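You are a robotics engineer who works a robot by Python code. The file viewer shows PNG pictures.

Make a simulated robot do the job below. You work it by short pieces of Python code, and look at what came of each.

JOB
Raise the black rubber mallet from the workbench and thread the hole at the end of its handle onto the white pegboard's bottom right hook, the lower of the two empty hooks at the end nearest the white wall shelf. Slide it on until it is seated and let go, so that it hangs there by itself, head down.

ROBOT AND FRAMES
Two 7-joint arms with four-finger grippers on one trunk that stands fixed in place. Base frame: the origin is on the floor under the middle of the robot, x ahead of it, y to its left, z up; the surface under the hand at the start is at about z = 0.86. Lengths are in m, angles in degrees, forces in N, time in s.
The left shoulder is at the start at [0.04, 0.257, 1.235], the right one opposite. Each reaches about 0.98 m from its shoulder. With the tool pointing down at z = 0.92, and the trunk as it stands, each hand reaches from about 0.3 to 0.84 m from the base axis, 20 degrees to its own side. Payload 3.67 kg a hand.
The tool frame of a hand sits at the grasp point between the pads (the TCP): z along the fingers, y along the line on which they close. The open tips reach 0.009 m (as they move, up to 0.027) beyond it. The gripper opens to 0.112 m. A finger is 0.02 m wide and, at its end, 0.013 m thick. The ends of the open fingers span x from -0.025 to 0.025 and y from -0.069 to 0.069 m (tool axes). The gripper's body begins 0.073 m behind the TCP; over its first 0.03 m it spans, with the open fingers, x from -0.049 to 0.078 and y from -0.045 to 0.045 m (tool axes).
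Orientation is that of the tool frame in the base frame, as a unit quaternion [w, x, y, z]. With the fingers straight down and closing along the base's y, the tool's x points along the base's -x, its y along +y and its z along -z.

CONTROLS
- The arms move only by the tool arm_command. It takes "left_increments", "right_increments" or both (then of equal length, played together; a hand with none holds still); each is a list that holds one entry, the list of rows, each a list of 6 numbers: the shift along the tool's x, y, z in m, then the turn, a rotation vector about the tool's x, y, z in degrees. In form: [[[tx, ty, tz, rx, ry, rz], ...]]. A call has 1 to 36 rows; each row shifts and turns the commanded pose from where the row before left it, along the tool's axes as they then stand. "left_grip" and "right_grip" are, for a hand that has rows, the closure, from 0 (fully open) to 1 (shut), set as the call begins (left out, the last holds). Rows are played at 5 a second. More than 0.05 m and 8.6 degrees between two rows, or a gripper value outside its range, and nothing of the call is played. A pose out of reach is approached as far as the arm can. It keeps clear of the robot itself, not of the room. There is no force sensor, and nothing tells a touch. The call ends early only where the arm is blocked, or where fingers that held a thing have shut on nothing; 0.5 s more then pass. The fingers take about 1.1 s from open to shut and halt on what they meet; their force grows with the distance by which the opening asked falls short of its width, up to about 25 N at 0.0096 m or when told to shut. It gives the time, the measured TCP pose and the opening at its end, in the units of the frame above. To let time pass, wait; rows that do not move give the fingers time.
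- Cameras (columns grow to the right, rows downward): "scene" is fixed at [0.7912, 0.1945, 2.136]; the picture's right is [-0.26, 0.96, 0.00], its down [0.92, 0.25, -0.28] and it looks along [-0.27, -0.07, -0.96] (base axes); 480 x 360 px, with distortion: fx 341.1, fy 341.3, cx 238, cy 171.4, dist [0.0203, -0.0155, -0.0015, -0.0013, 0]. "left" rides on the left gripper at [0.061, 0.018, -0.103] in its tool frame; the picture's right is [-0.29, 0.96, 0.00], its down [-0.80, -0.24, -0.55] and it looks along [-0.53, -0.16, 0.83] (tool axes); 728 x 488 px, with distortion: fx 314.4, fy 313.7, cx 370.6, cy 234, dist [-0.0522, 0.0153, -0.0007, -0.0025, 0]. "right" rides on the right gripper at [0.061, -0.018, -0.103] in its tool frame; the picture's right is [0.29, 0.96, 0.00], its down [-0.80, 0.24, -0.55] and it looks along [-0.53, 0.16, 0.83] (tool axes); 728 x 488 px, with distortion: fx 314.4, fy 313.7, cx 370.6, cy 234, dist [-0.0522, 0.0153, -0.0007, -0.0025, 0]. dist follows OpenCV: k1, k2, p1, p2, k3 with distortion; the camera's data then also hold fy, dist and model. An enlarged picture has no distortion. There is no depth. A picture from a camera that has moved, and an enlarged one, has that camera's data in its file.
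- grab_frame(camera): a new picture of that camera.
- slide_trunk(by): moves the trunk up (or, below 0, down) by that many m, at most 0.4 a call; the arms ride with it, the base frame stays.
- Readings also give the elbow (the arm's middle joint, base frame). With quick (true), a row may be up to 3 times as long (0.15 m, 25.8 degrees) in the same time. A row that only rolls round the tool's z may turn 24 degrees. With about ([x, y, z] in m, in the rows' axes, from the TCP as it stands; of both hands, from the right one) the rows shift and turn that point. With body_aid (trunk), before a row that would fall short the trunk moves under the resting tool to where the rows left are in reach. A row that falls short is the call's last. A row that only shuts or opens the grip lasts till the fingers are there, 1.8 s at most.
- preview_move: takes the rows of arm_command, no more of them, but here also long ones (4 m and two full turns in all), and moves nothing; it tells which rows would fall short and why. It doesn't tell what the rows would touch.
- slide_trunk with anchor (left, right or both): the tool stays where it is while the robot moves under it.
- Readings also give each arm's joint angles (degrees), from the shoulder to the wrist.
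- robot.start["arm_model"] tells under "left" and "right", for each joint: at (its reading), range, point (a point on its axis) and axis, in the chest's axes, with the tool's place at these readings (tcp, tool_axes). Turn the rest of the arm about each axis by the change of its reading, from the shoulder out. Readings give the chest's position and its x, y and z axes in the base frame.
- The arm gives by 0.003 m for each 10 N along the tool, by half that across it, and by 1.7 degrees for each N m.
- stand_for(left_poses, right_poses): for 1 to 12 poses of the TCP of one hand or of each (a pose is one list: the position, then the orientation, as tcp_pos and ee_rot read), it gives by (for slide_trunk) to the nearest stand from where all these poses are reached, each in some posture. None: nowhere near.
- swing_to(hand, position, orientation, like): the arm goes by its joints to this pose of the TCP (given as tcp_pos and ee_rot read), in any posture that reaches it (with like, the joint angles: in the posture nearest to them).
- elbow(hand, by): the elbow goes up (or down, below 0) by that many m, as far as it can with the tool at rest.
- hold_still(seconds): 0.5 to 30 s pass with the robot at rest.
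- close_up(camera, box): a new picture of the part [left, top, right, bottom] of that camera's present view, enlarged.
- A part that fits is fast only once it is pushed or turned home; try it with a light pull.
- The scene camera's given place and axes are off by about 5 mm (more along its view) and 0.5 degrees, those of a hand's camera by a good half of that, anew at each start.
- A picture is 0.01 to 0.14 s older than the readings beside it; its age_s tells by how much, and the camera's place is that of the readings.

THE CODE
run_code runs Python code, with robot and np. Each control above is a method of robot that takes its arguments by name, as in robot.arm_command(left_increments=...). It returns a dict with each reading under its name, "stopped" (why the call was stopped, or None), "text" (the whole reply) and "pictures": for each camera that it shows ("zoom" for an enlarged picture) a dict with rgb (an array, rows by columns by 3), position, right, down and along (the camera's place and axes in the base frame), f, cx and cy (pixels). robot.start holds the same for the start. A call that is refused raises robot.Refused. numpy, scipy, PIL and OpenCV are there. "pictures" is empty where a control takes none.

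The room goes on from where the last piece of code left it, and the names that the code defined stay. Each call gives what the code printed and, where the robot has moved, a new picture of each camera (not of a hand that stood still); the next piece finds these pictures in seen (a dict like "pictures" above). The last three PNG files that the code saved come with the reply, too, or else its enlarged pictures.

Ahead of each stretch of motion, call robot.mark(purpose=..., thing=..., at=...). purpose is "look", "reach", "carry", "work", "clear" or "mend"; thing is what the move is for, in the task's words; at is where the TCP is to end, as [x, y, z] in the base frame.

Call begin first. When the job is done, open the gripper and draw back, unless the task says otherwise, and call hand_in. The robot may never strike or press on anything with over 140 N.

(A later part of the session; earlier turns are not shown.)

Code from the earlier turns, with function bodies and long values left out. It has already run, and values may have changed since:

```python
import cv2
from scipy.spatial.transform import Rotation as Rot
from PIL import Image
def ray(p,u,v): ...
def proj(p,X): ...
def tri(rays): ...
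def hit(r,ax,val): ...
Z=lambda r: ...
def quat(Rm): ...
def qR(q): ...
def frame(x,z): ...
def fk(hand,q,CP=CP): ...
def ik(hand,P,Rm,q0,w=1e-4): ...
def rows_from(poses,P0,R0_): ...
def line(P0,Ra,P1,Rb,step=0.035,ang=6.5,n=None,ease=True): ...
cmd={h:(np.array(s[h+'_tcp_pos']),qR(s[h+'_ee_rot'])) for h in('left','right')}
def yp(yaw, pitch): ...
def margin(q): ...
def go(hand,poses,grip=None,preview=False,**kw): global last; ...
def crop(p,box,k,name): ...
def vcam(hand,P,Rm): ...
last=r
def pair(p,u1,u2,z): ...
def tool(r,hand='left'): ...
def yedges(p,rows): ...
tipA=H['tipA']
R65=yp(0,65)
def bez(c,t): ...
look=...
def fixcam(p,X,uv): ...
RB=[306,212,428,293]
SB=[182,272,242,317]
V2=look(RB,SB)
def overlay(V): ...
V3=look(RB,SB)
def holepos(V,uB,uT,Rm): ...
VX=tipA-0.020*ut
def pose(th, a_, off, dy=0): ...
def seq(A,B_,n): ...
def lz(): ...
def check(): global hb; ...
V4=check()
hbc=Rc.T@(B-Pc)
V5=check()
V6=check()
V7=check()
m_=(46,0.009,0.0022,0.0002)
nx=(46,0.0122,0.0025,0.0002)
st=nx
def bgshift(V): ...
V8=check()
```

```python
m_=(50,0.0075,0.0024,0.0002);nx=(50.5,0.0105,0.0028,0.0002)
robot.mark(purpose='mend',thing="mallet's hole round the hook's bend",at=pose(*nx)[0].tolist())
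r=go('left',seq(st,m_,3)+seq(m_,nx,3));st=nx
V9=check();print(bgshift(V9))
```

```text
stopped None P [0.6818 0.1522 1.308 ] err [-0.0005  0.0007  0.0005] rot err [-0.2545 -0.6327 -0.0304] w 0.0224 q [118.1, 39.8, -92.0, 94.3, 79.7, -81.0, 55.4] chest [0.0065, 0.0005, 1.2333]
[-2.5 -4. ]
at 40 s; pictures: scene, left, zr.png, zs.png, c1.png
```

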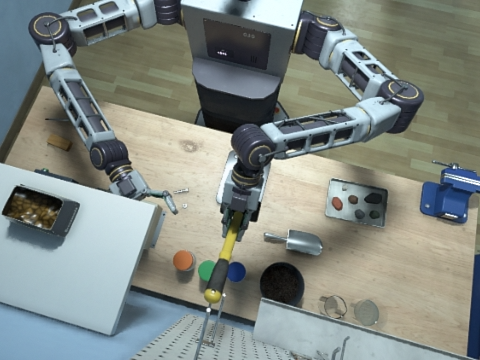

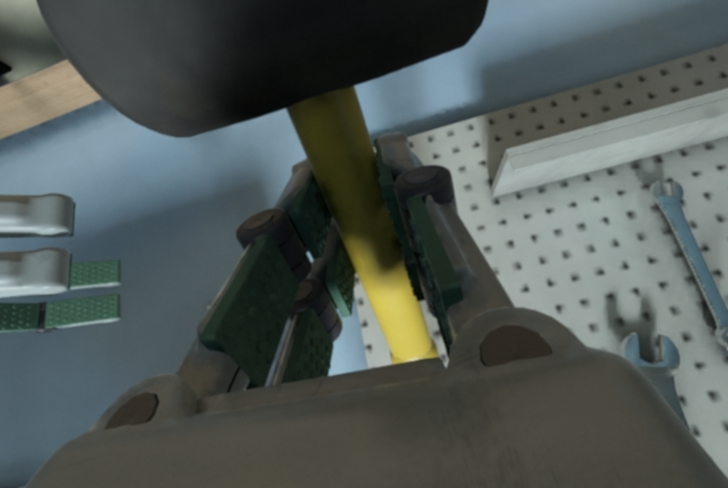

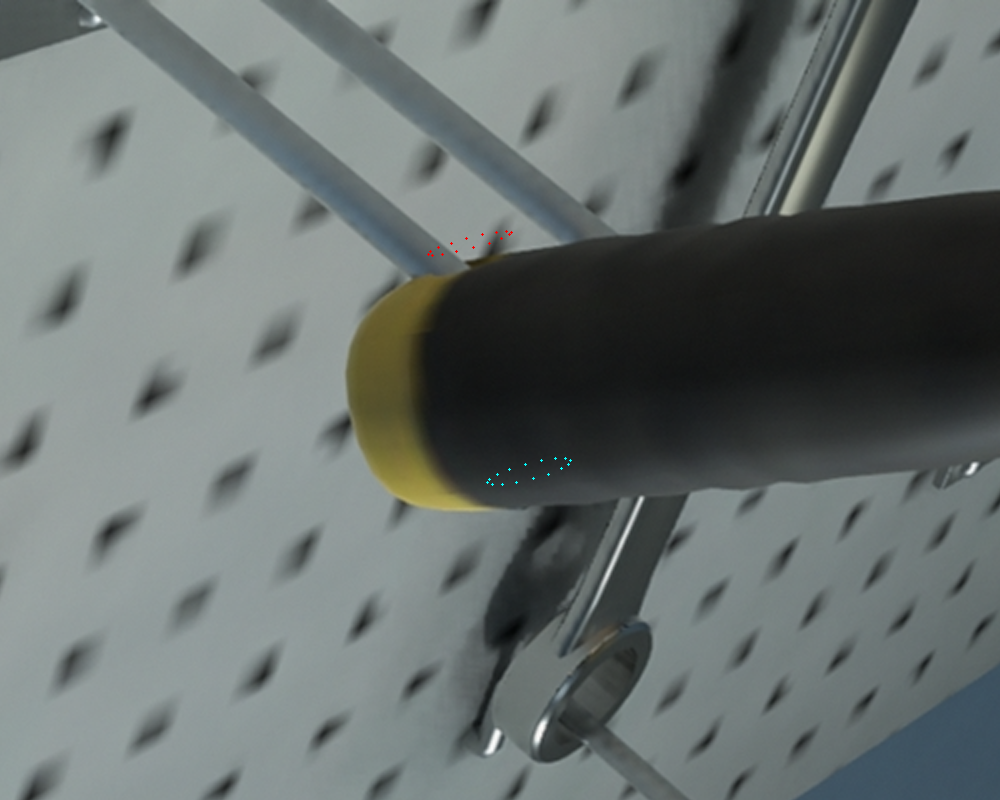

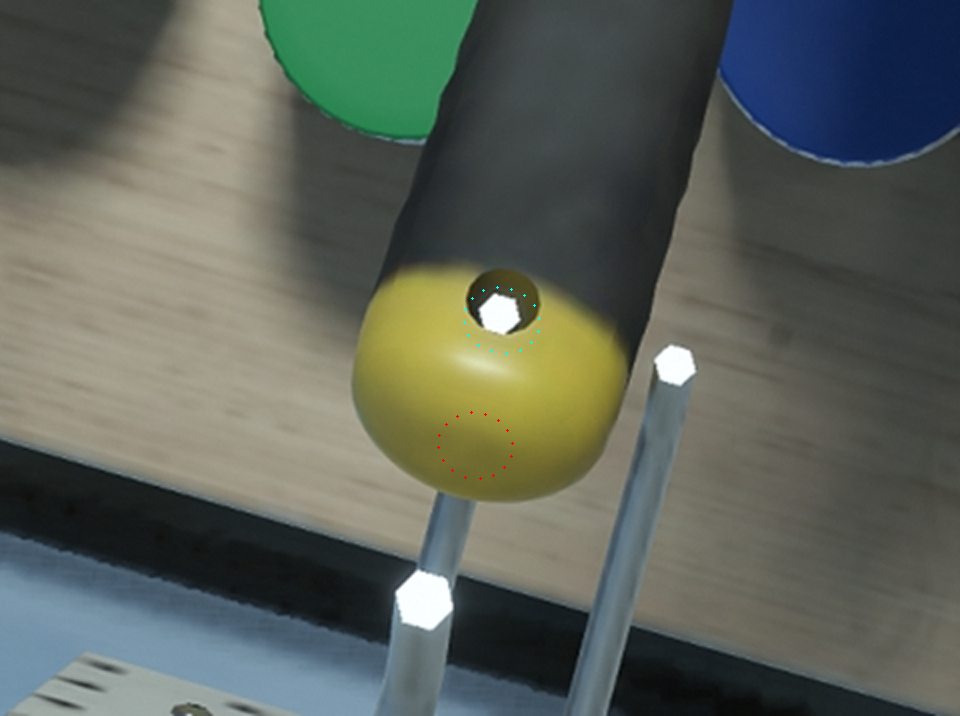

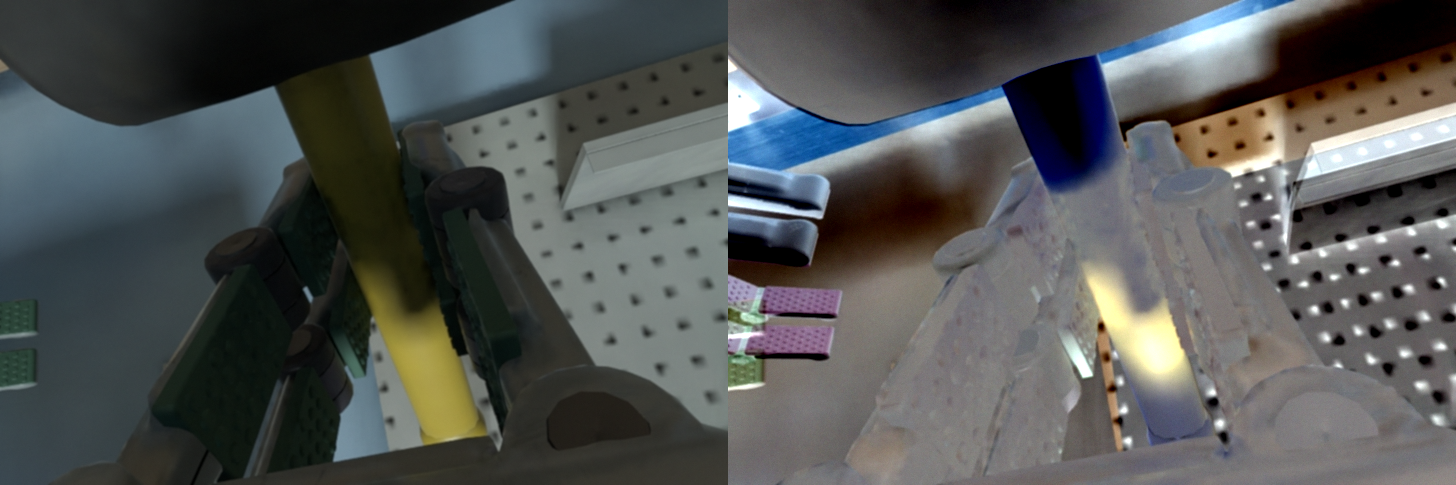

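```python
m_=(51,0.0062,0.0021,-0.0035);nx=(50.5,0.0100,0.0028,-0.0035)
robot.mark(purpose='mend',thing="mallet's hole round the hook's bend",at=pose(*nx)[0].tolist())
r=go('left',seq(st,m_,3)+seq(m_,nx,3));st=nx
V10=check();print(bgshift(V10))
```

```text
stopped None P [0.6807 0.1472 1.3084] err [-0.0013 -0.0006  0.0006] rot err [ 0.0221  0.2386 -0.6166] w 0.0224 q [118.0, 39.1, -91.6, 93.4, 80.5, -81.8, 55.8] chest [0.0062, 0.0013, 1.2346]
[-3.75 -2.25]
at 42 s; pictures: scene, zr.png, zs.png, c1.png
```

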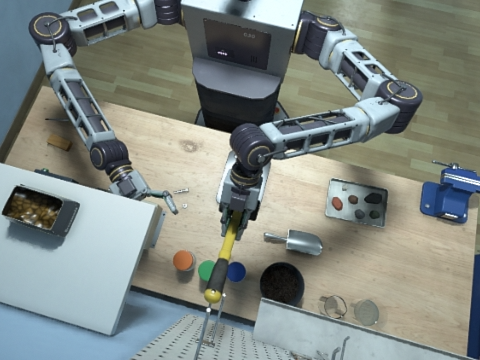

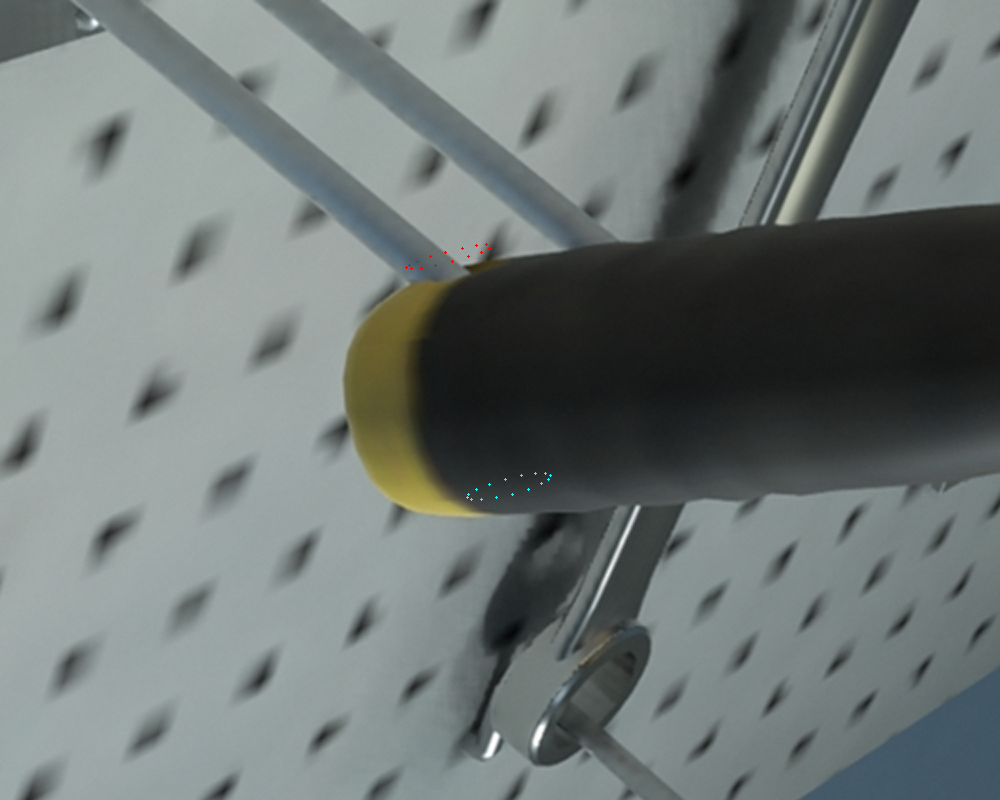

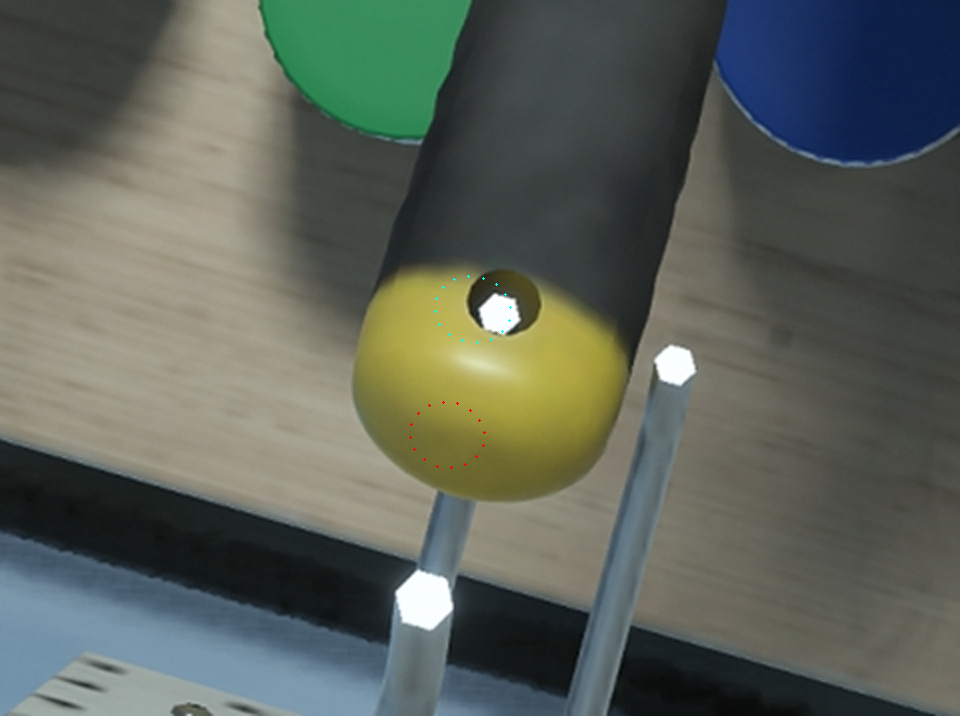

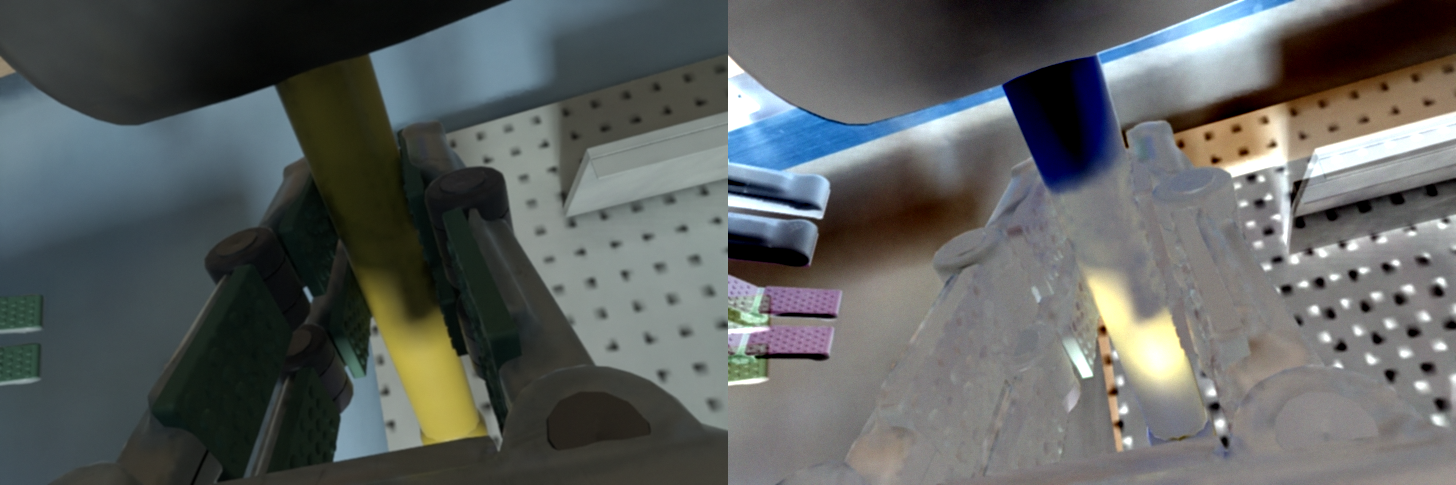

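```python
def pose(th,a_,off,dy=0,phi=0):
    Rw=yp(0,th);R=Rw@Rot.from_euler('z',phi,degrees=True).as_matrix()
    return (VX+[0,dy,0]-Rw@np.array([off,0,-a_])-R@hbc,R)
def through(states,ns):
    out=[]
    for A,B_,n in zip(states[:-1],states[1:],ns): out+=seq(A,B_,n)
    return out
st=tuple(st)+(0,)
ks=[st,(50.5,0.0108,0.0021,0,0),(50,0.0115,0.0020,0,-5)]
robot.mark(purpose='mend',thing="mallet's hole round the hook's bend",at=pose(*ks[-1])[0].tolist())
r=go('left',through(ks,[3,5]));st=ks[-1]
V11=check();print(bgshift(V11))
```

```text
stopped None P [0.6836 0.1332 1.306 ] err [-0.0001 -0.0006  0.0009] rot err [-0.2105  0.0736  0.0737] w 0.0224 q [118.2, 37.4, -92.5, 93.1, 79.7, -80.9, 61.6] chest [0.0065, -0.0009, 1.2357]
[ 1.25 -2.  ]
at 44 s; pictures: scene, left, zr.png, zs.png, c1.png
```

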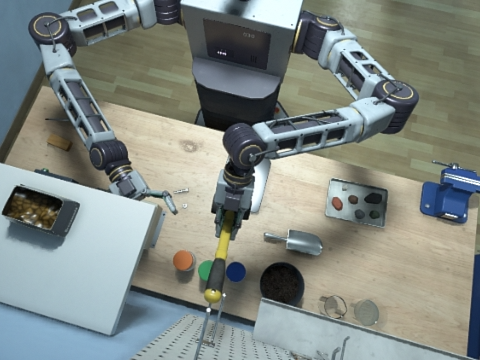

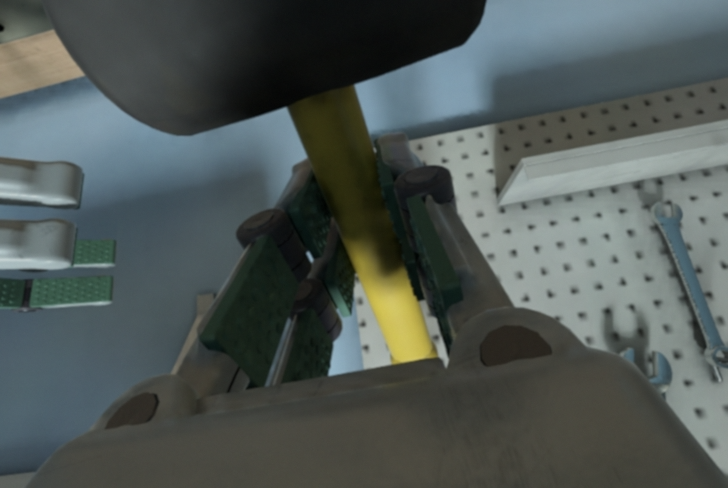

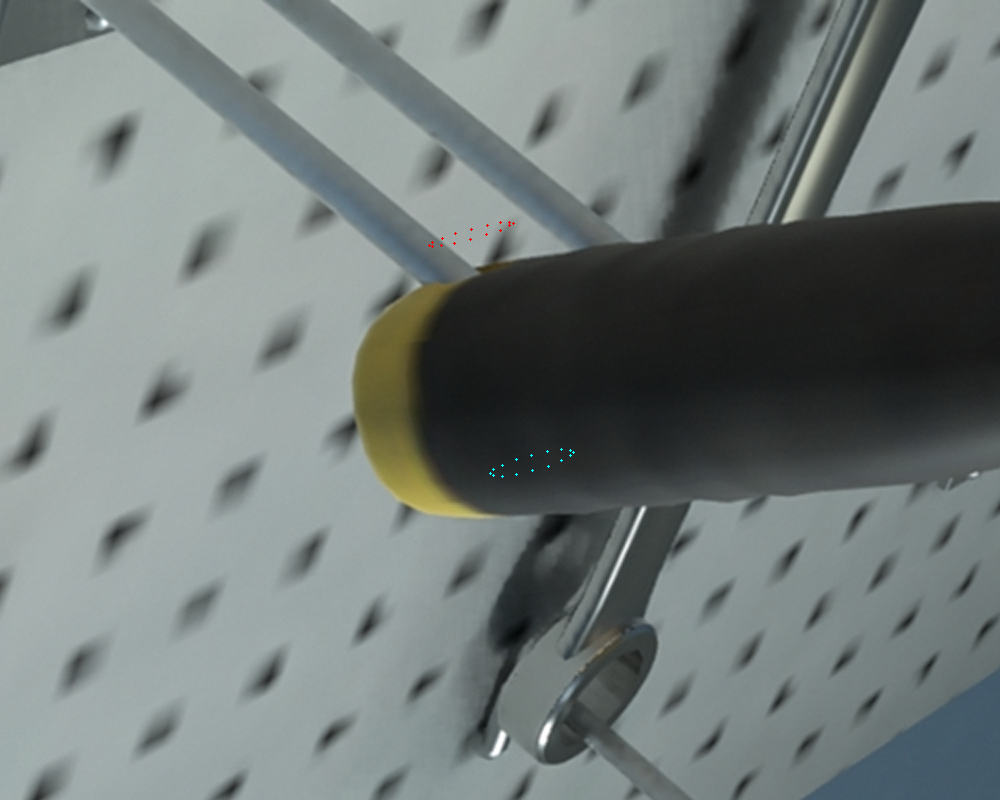

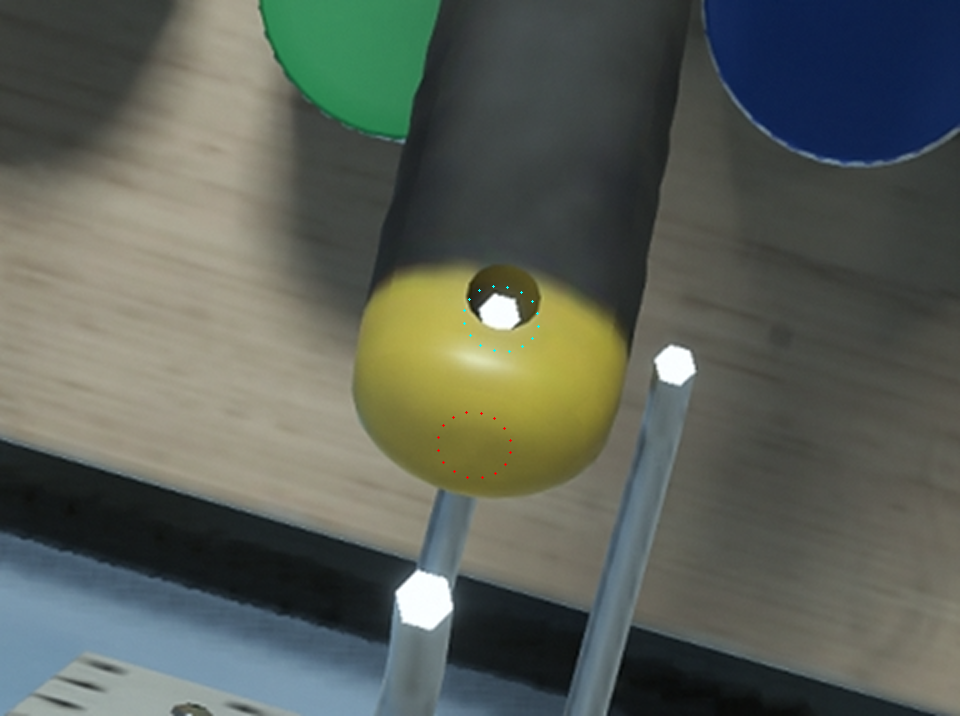

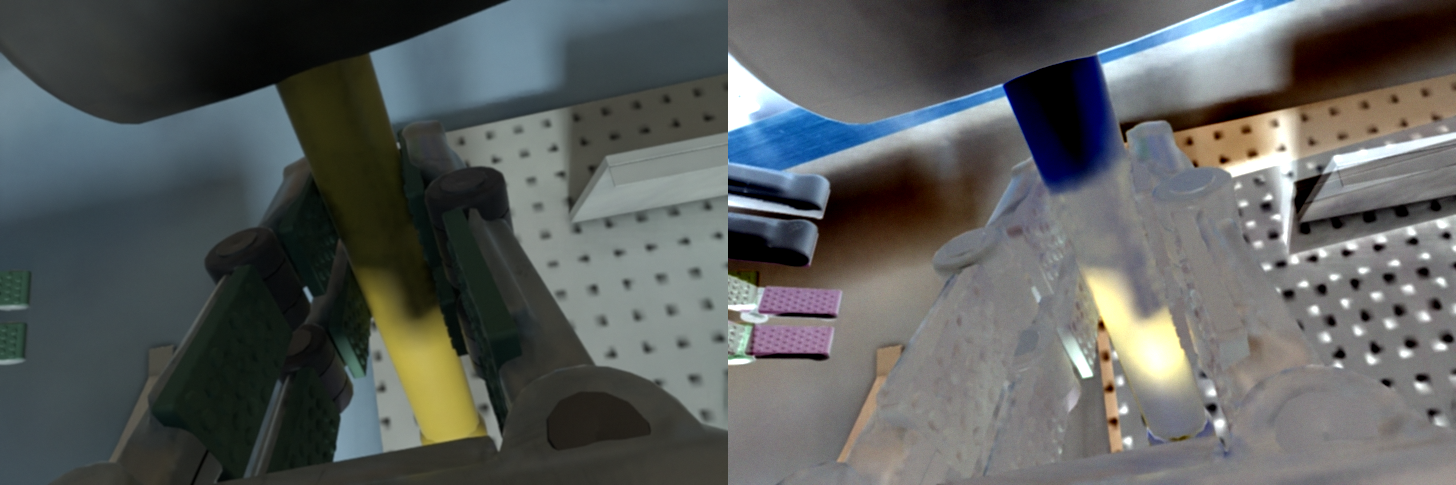

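```python
DB=0.022
ks=[st,(53.5,0.0102,0.0019,0,-2),(57,0.005,0.0015,0,0),(63,-0.003,0.0005,0,0),(65,-0.014,0,0,0),(65,-0.028,0,0,0),(65,-0.033,0,0.008,12),(65,-0.031,0,0.018,30),(65,-0.026,0,DB,38)]
ps=through(ks,[3,3,4,2,3,3,4,3])
pv=robot.preview_move(left_increments=[rows_from(ps+through([ks[-1],(50,.007,.002,DB,38),(15,.02,.002,DB,38)],[3,5]),*cmd['left'])])['text'];print(pv)
if pv.startswith('every'):
    robot.mark(purpose='mend',thing="mallet's hole onto the bottom right hook",at=ps[-1][0].tolist())
    r=go('left',ps);st=ks[-1]
    V12=check();print(bgshift(V12))
```

```text
every row is in reach
stopped None P [0.6799 0.2951 1.4008] err [-0.0007 -0.001  -0.0012] rot err [ 0.2692  0.1519 -0.4149] w 0.0224 q [122.8, 40.3, -87.1, 69.2, 92.8, -99.4, -8.5] chest [0.0068, 0.0004, 1.2335]
[-2.5  0.5]
at 50 s; pictures: scene, left, zr.png, zs.png, c1.png
```

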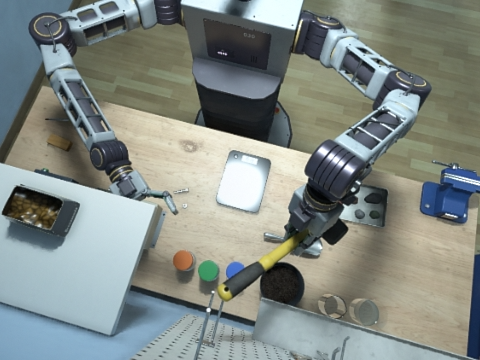

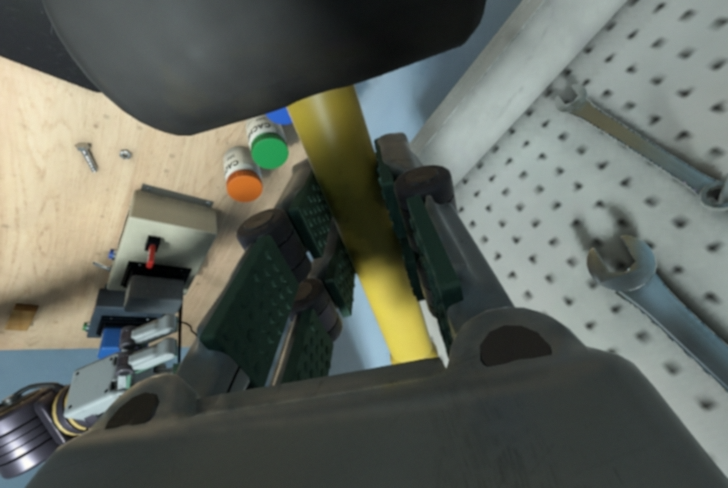

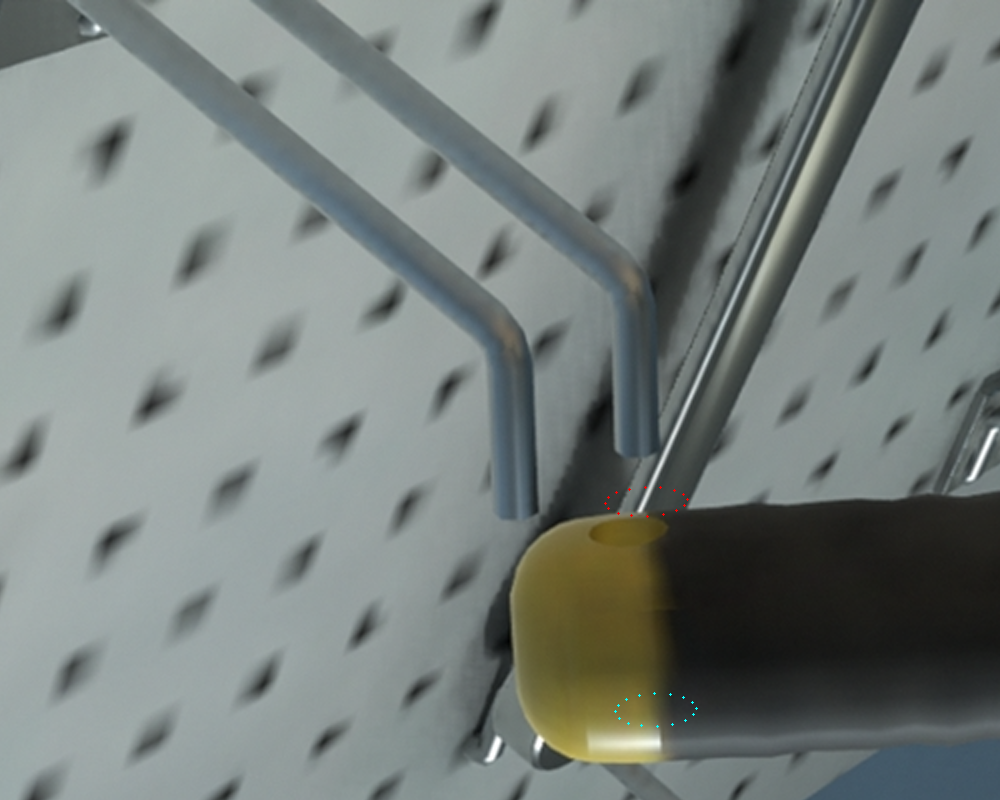

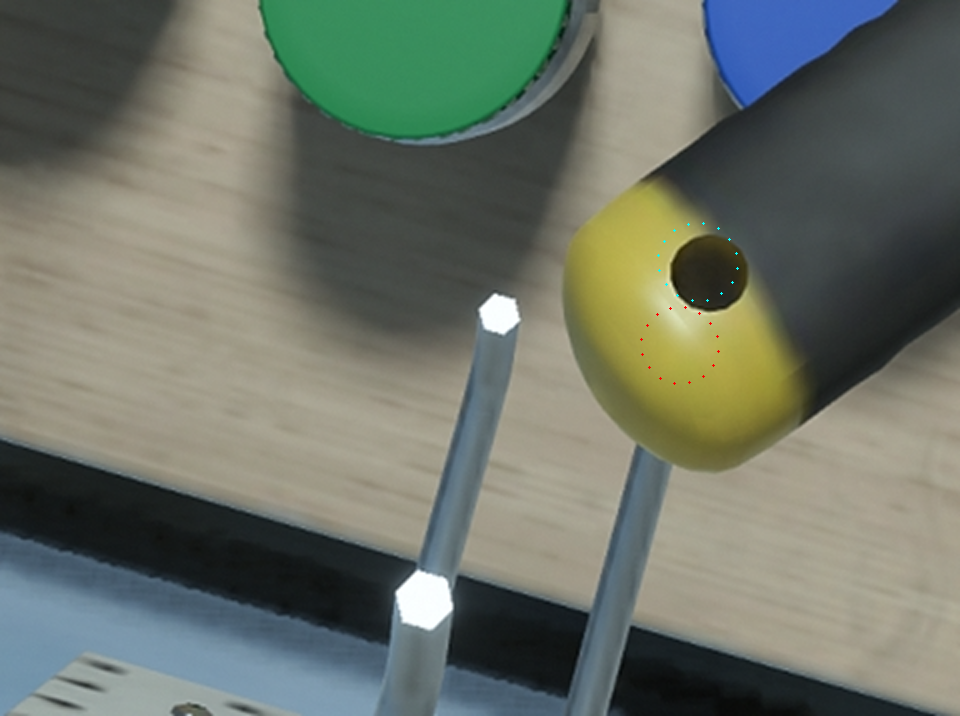

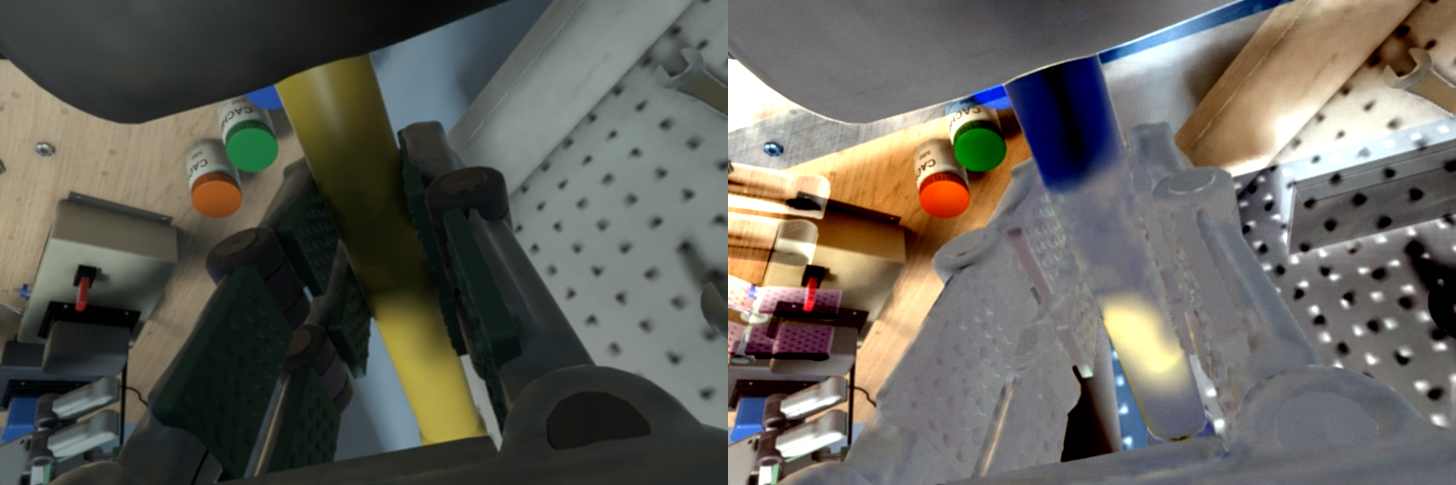

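```python
LH=0.0265
Ro_=frame([1,0.017,0],[-0.016,0.03,1])
SC,_=fixcam(V12['s'],tipA,(499.5/2-.25,313.5/2-.25));RC,_=fixcam(V2['r'],tipA,(360.8,255.5))
print(proj(SC,tipA+[0,DB,0])*2+.5,proj(RC,tipA+[0,DB,0]),proj(RC,tipA))
def rcam(V):
    q=dict(RC);sh=bgshift(V);q['cx']=RC['cx']+sh[0];q['cy']=RC['cy']+sh[1];return q
def holepos(V,uB,uT,Rm):
    o1,d1=ray(rcam(V),(uB[0]+200)/2-.25,uB[1]/2-.25);o2,d2=ray(SC,uT[0]/2-.25,uT[1]/2-.25)
    return tri([(o1,d1),(o2+LH*Rm[:,2],d2)])
Pc,Rc=cmd['left'];Rmal=Rc@Ro_
B,e=holepos(V12,(628,531),(709.3,273),Rmal);print(R65.T@(B-tipA-[0,DB,0]),e)
hbm=Rmal.T@(B-Pc);print(hbm,Rc.T@(B-Pc))
def pose(th,a_,off,dy=0,phi=0):
    Rw=yp(0,th);R=Rw@Rot.from_euler('z',phi,degrees=True).as_matrix()
    return (VX+[0,dy,0]-Rw@np.array([off,0,-a_])-R@hbm,R@Ro_.T)
def overlay(V):
    P,Rm=V['T'];Rm=Rm@Ro_;th=np.linspace(0,2*np.pi,16,endpoint=False);circ=np.stack([np.cos(th),np.sin(th),0*th],1)*0.0046
    a_=cv2.resize(V['r']['rgb'],None,fx=2,fy=2,interpolation=cv2.INTER_CUBIC);b_=cv2.resize(V['s']['rgb'],None,fx=2,fy=2,interpolation=cv2.INTER_CUBIC)
    for im,cm,ox in((a_,rcam(V),200),(b_,SC,0)):
        for off,col in((0,(255,0,0)),(LH,(0,255,255))):
            print('pred',(proj(cm,P+Rm@(hbm-[0,0,off]))[0]*2+.5-[ox,0]).round(1),end=' ')
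            for u in proj(cm,P+(hbm-[0,0,off]+circ)@Rm.T): cv2.circle(im,(int(round(u[0]*2+.5)),int(round(u[1]*2+.5))),1,col,-1)
    print('bg',bgshift(V))
    Image.fromarray(a_[:800,200:1200]).save('zr.png');Image.fromarray(b_).save('zs.png')
print(rows_from([pose(65,-0.024,0,DB,38)],*cmd['left']))
```

```text
[[675.6129 364.5982]] [[421.5315 225.2599]] [[360.8122 255.6164]]
[-0.0039  0.0022 -0.011 ] [0.00015047850581308695, 0.00015047850581318586]
[-0.2021  0.0035  0.02  ] [-0.2024  0.0006  0.0168]
[[0.001392927426788166, -0.007058969083500896, 0.0037120524132791557, 1.7260647727786185, 0.901552185346567, -0.987258862464609]]
at 50 s; pictures: none, as the robot has not moved
```

```python
W=R65@np.array([-0.004,-0.004,-0.002]);hbm=Rmal.T@(B-Pc-W);print(hbm)
def pose(th,a_,off,dy=0,phi=0):
    Rw=yp(0,th);R=Rw@Rot.from_euler('z',phi,degrees=True).as_matrix()
    return (VX+[0,dy,0]-Rw@np.array([off,0,-a_])-R@hbm-W,R@Ro_.T)
def check():
    V=look(RB,SB);V['T']=(cmd['left'][0]+W,cmd['left'][1]);V['st']=st;overlay(V);V['l']=lz();return V
nx=(65,-0.0225,0,DB,38)
robot.mark(purpose='mend',thing="mallet's hole onto the bottom right hook",at=pose(*nx)[0].tolist())
r=go('left',line(*cmd['left'],*pose(*nx),n=4));st=nx
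V13=check()
```

```text
[-0.1965  0.004   0.022 ]
stopped None P [0.6774 0.2915 1.395 ] err [-0.0006  0.      0.    ] rot err [ 0.0143 -0.2523  0.3098] w 0.0224 q [122.2, 40.3, -86.7, 69.4, 93.8, -100.1, -7.6] chest [0.0068, 0.0004, 1.2335]
pred [639. 472.] pred [649.  689.4] pred [677.3 356.8] pred [696.  270.7] bg [-2.75  0.  ]
at 51 s; pictures: scene, left, zr.png, zs.png
```

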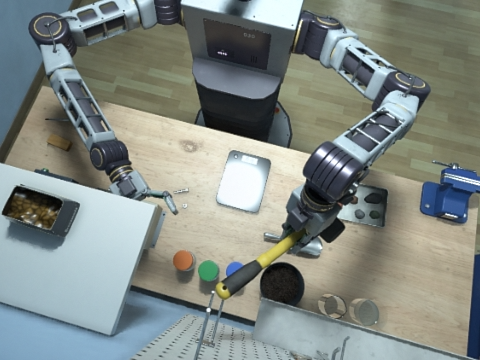

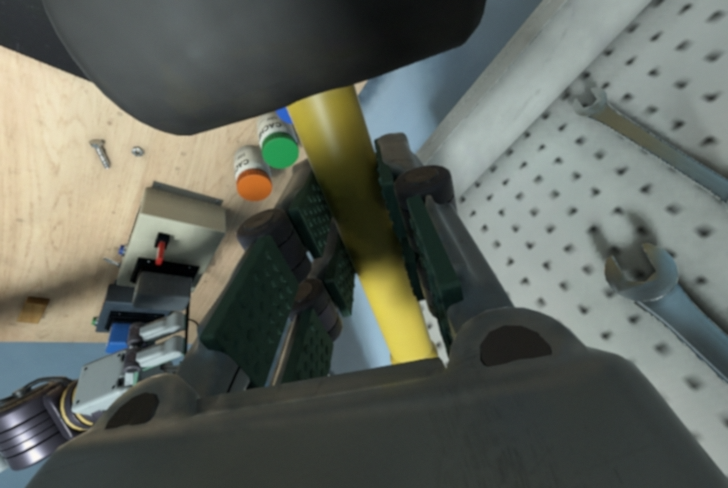

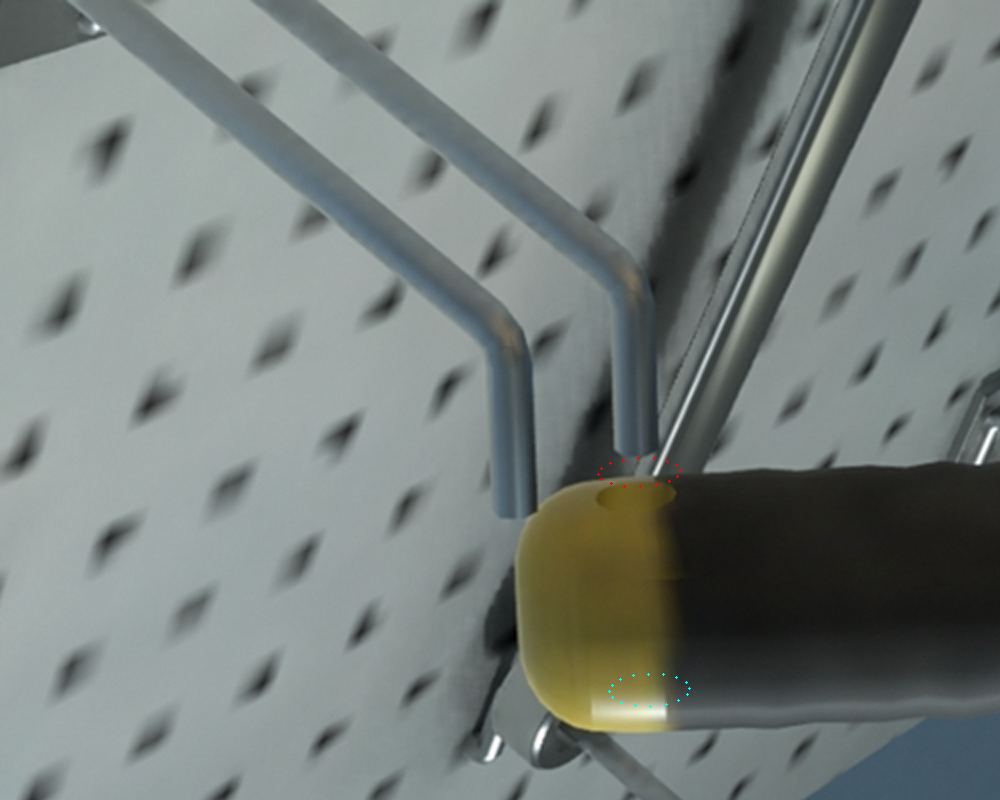

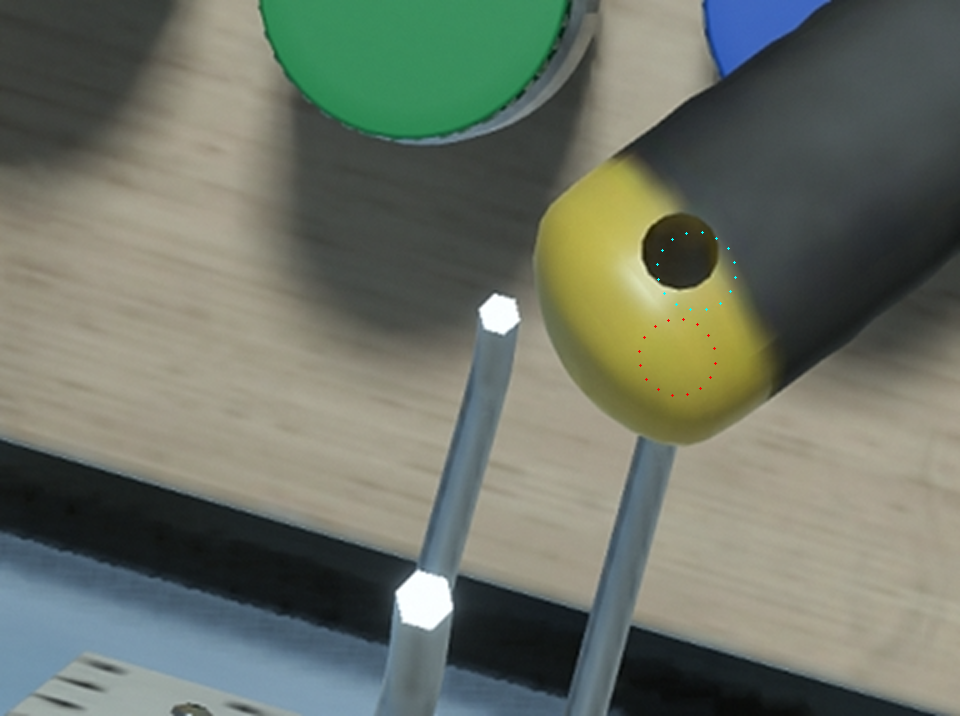

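```python
Pc,Rc=cmd['left'];Rmal=Rc@Ro_
B13,e=holepos(V13,(635.5,496),(680.3,251),Rmal);print(R65.T@(B13-tipA-[0,DB,0]),e)
Pm,Rm=tool(last);print('13',Rm.T@(B13-Pm))
P12=np.array([0.6799,0.2951,1.4008]);R12=V12['T'][1]@Rot.from_rotvec(np.radians([0.2692,0.1519,-0.4149])).as_matrix();print('12',R12.T@(B-P12))
print('cmd dev',Rmal.T@(B13-Pc-W)-hbm)
```

```text
[ 0.001  -0.0023 -0.0045] [5.6622274429649186e-05, 5.6622274429547664e-05]
13 [-0.2033 -0.0006  0.016 ]
12 [-0.2028  0.0007  0.0154]
cmd dev [-0.0006 -0.0024 -0.002 ]
at 51 s; pictures: none, as the robot has not moved
```

```python
hbm=hbm+0.8*(Rmal.T@(B13-Pc-W)-hbm)
m_=(65,-0.022,0,DB,38);nx=(65,-0.004,0,DB,38)
robot.mark(purpose='work',thing="mallet's hole onto the bottom right hook",at=pose(*nx)[0].tolist())
r=go('left',line(*cmd['left'],*pose(*m_),n=2)+seq(m_,nx,7));st=nx
V14=check()
```

```text
stopped None P [0.6879 0.2929 1.3772] err [ 0.0007 -0.0004  0.0001] rot err [ 0.0143 -0.2523  0.3098] w 0.0224 q [121.5, 40.6, -88.5, 69.6, 94.1, -97.8, -7.9] chest [0.0073, -0.0004, 1.2328]
pred [633.3 317.8] pred [643.6 540.9] pred [664.9 413.8] pred [682.8 331.3] bg [-2.    1.25]
at 53 s; pictures: scene, left, zr.png, zs.png
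```

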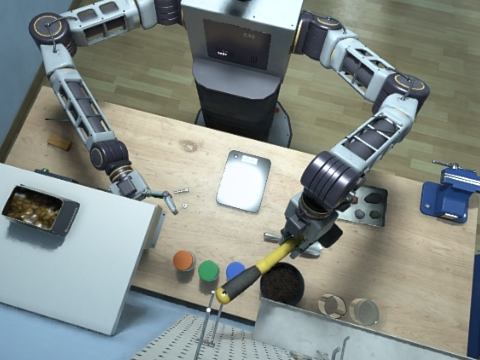

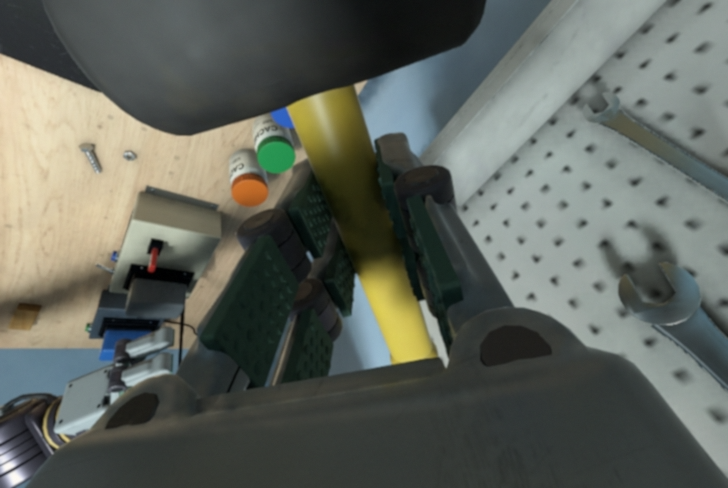

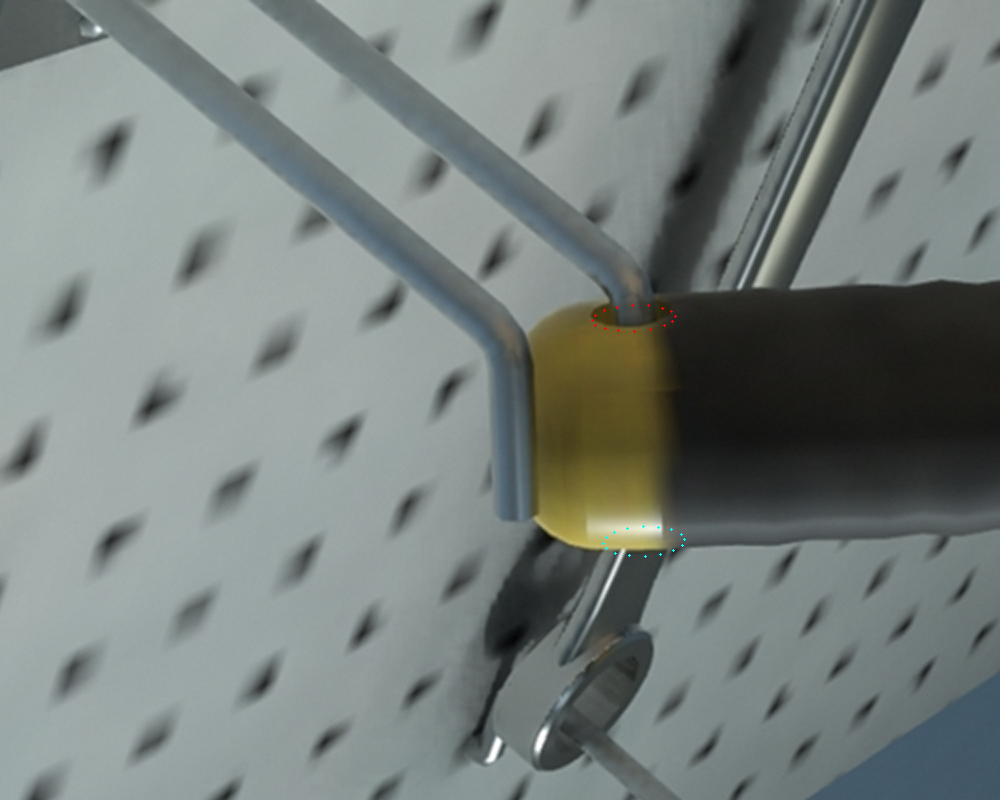

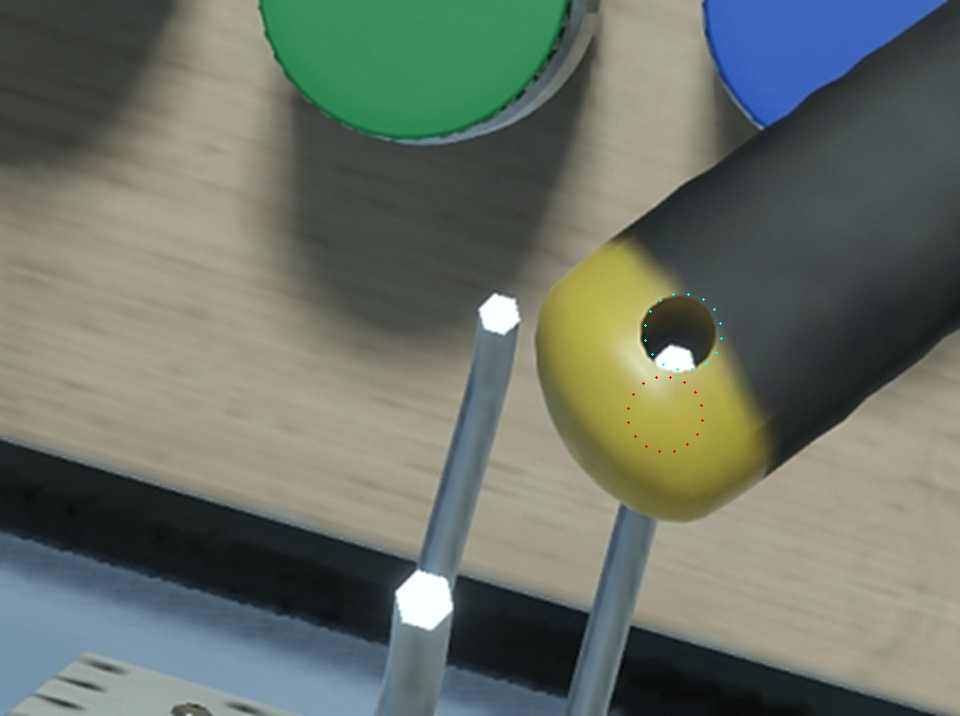

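```python
ks=[st,(62,0.0,0.0006,DB+.0003,38),(52,0.006,0.0021,DB+.0003,38)]
robot.mark(purpose='work',thing="mallet's hole round the hook's bend",at=pose(*ks[-1])[0].tolist())
r=go('left',through(ks,[2,6]));st=ks[-1]
V15=check()
```

```text
stopped None P [0.7095 0.2937 1.3383] err [0.0007 0.0001 0.0008] rot err [0.2005 0.0312 0.1012] w 0.0224 q [117.3, 48.7, -88.5, 83.7, 85.4, -83.5, -2.0] chest [0.0072, -0.0004, 1.2329]
pred [603.7 229.5] pred [656.7 457.9] pred [653.8 469. ] pred [684.  343.5] bg [-3.5  0. ]
at 55 s; pictures: scene, left, zr.png, zs.png
```

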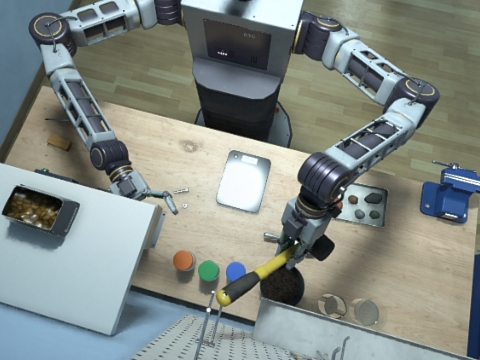

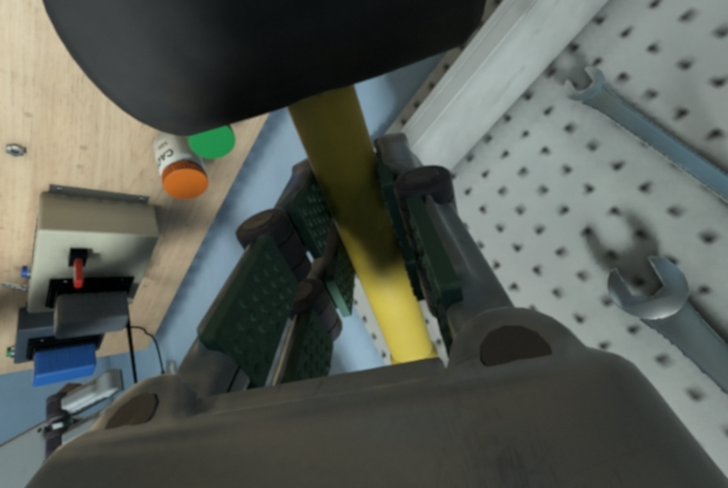

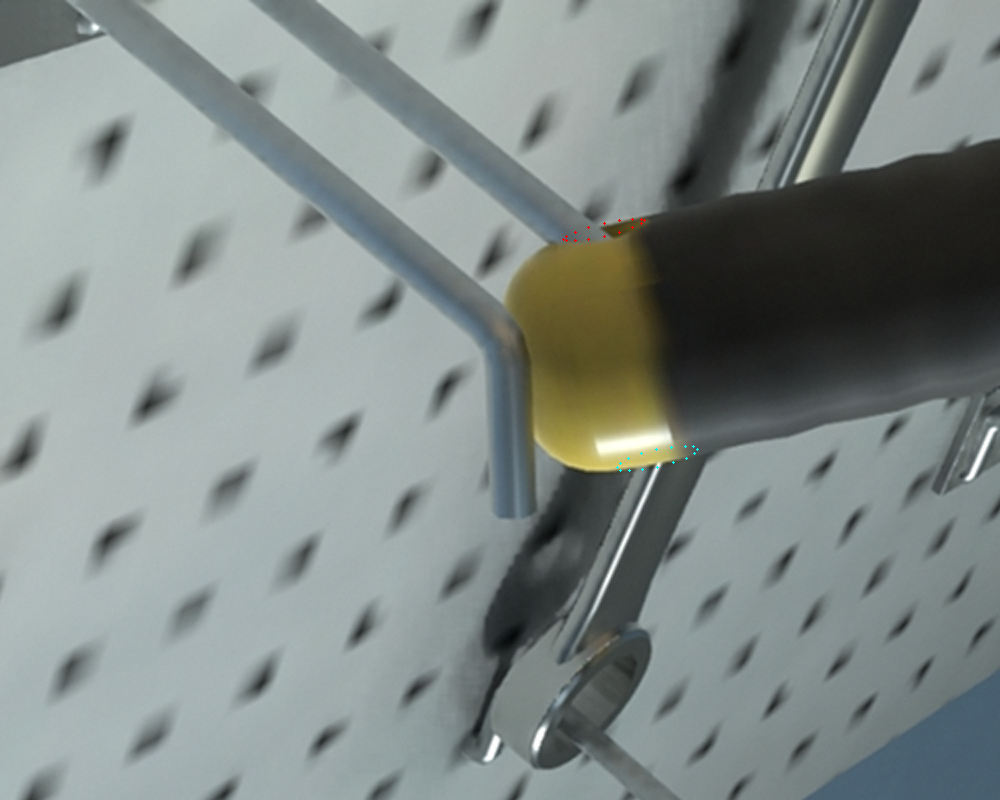

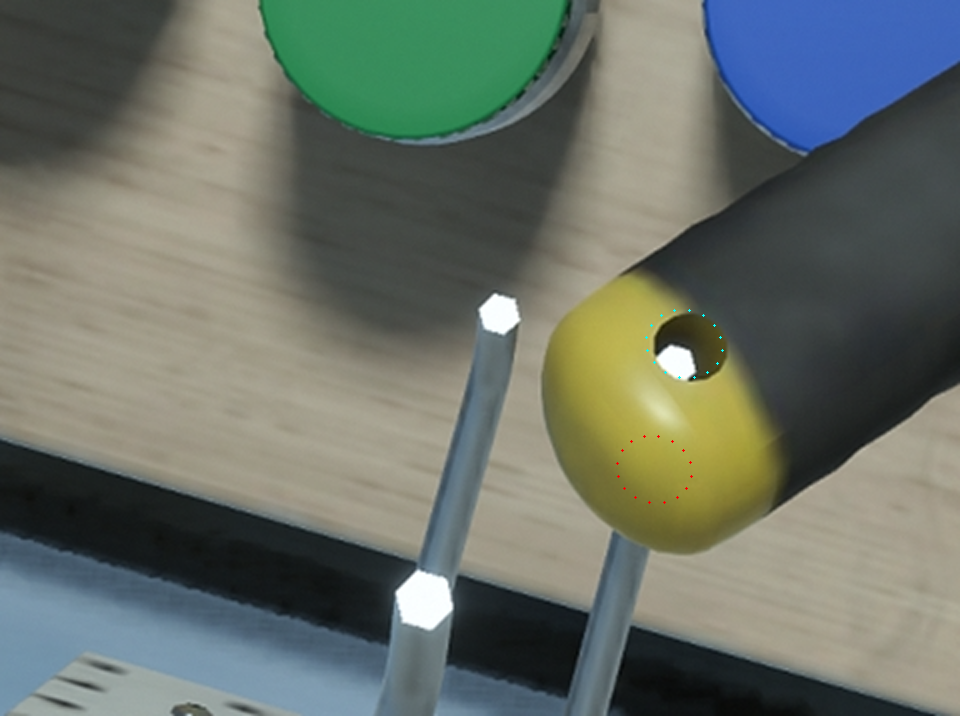

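```python
ks=[st,(50.3,0.0105,0.0033,DB-.0003,38)]
robot.mark(purpose='work',thing="mallet's hole round the hook's bend",at=pose(*ks[-1])[0].tolist())
r=go('left',through(ks,[5]));st=ks[-1]
V16=check()
```

```text
stopped None P [0.7139 0.2933 1.3332] err [-0.0013  0.0003  0.0023] rot err [ 0.4085 -0.2512  0.0501] w 0.0224 q [116.4, 49.4, -88.4, 84.8, 84.1, -81.1, -1.4] chest [0.0061, 0.0005, 1.2329]
pred [576.5 188.7] pred [635.3 417.1] pred [641.3 498.5] pred [672.6 368.5] bg [-5.75 -2.5 ]
at 56 s; pictures: scene, left, zr.png, zs.png
```

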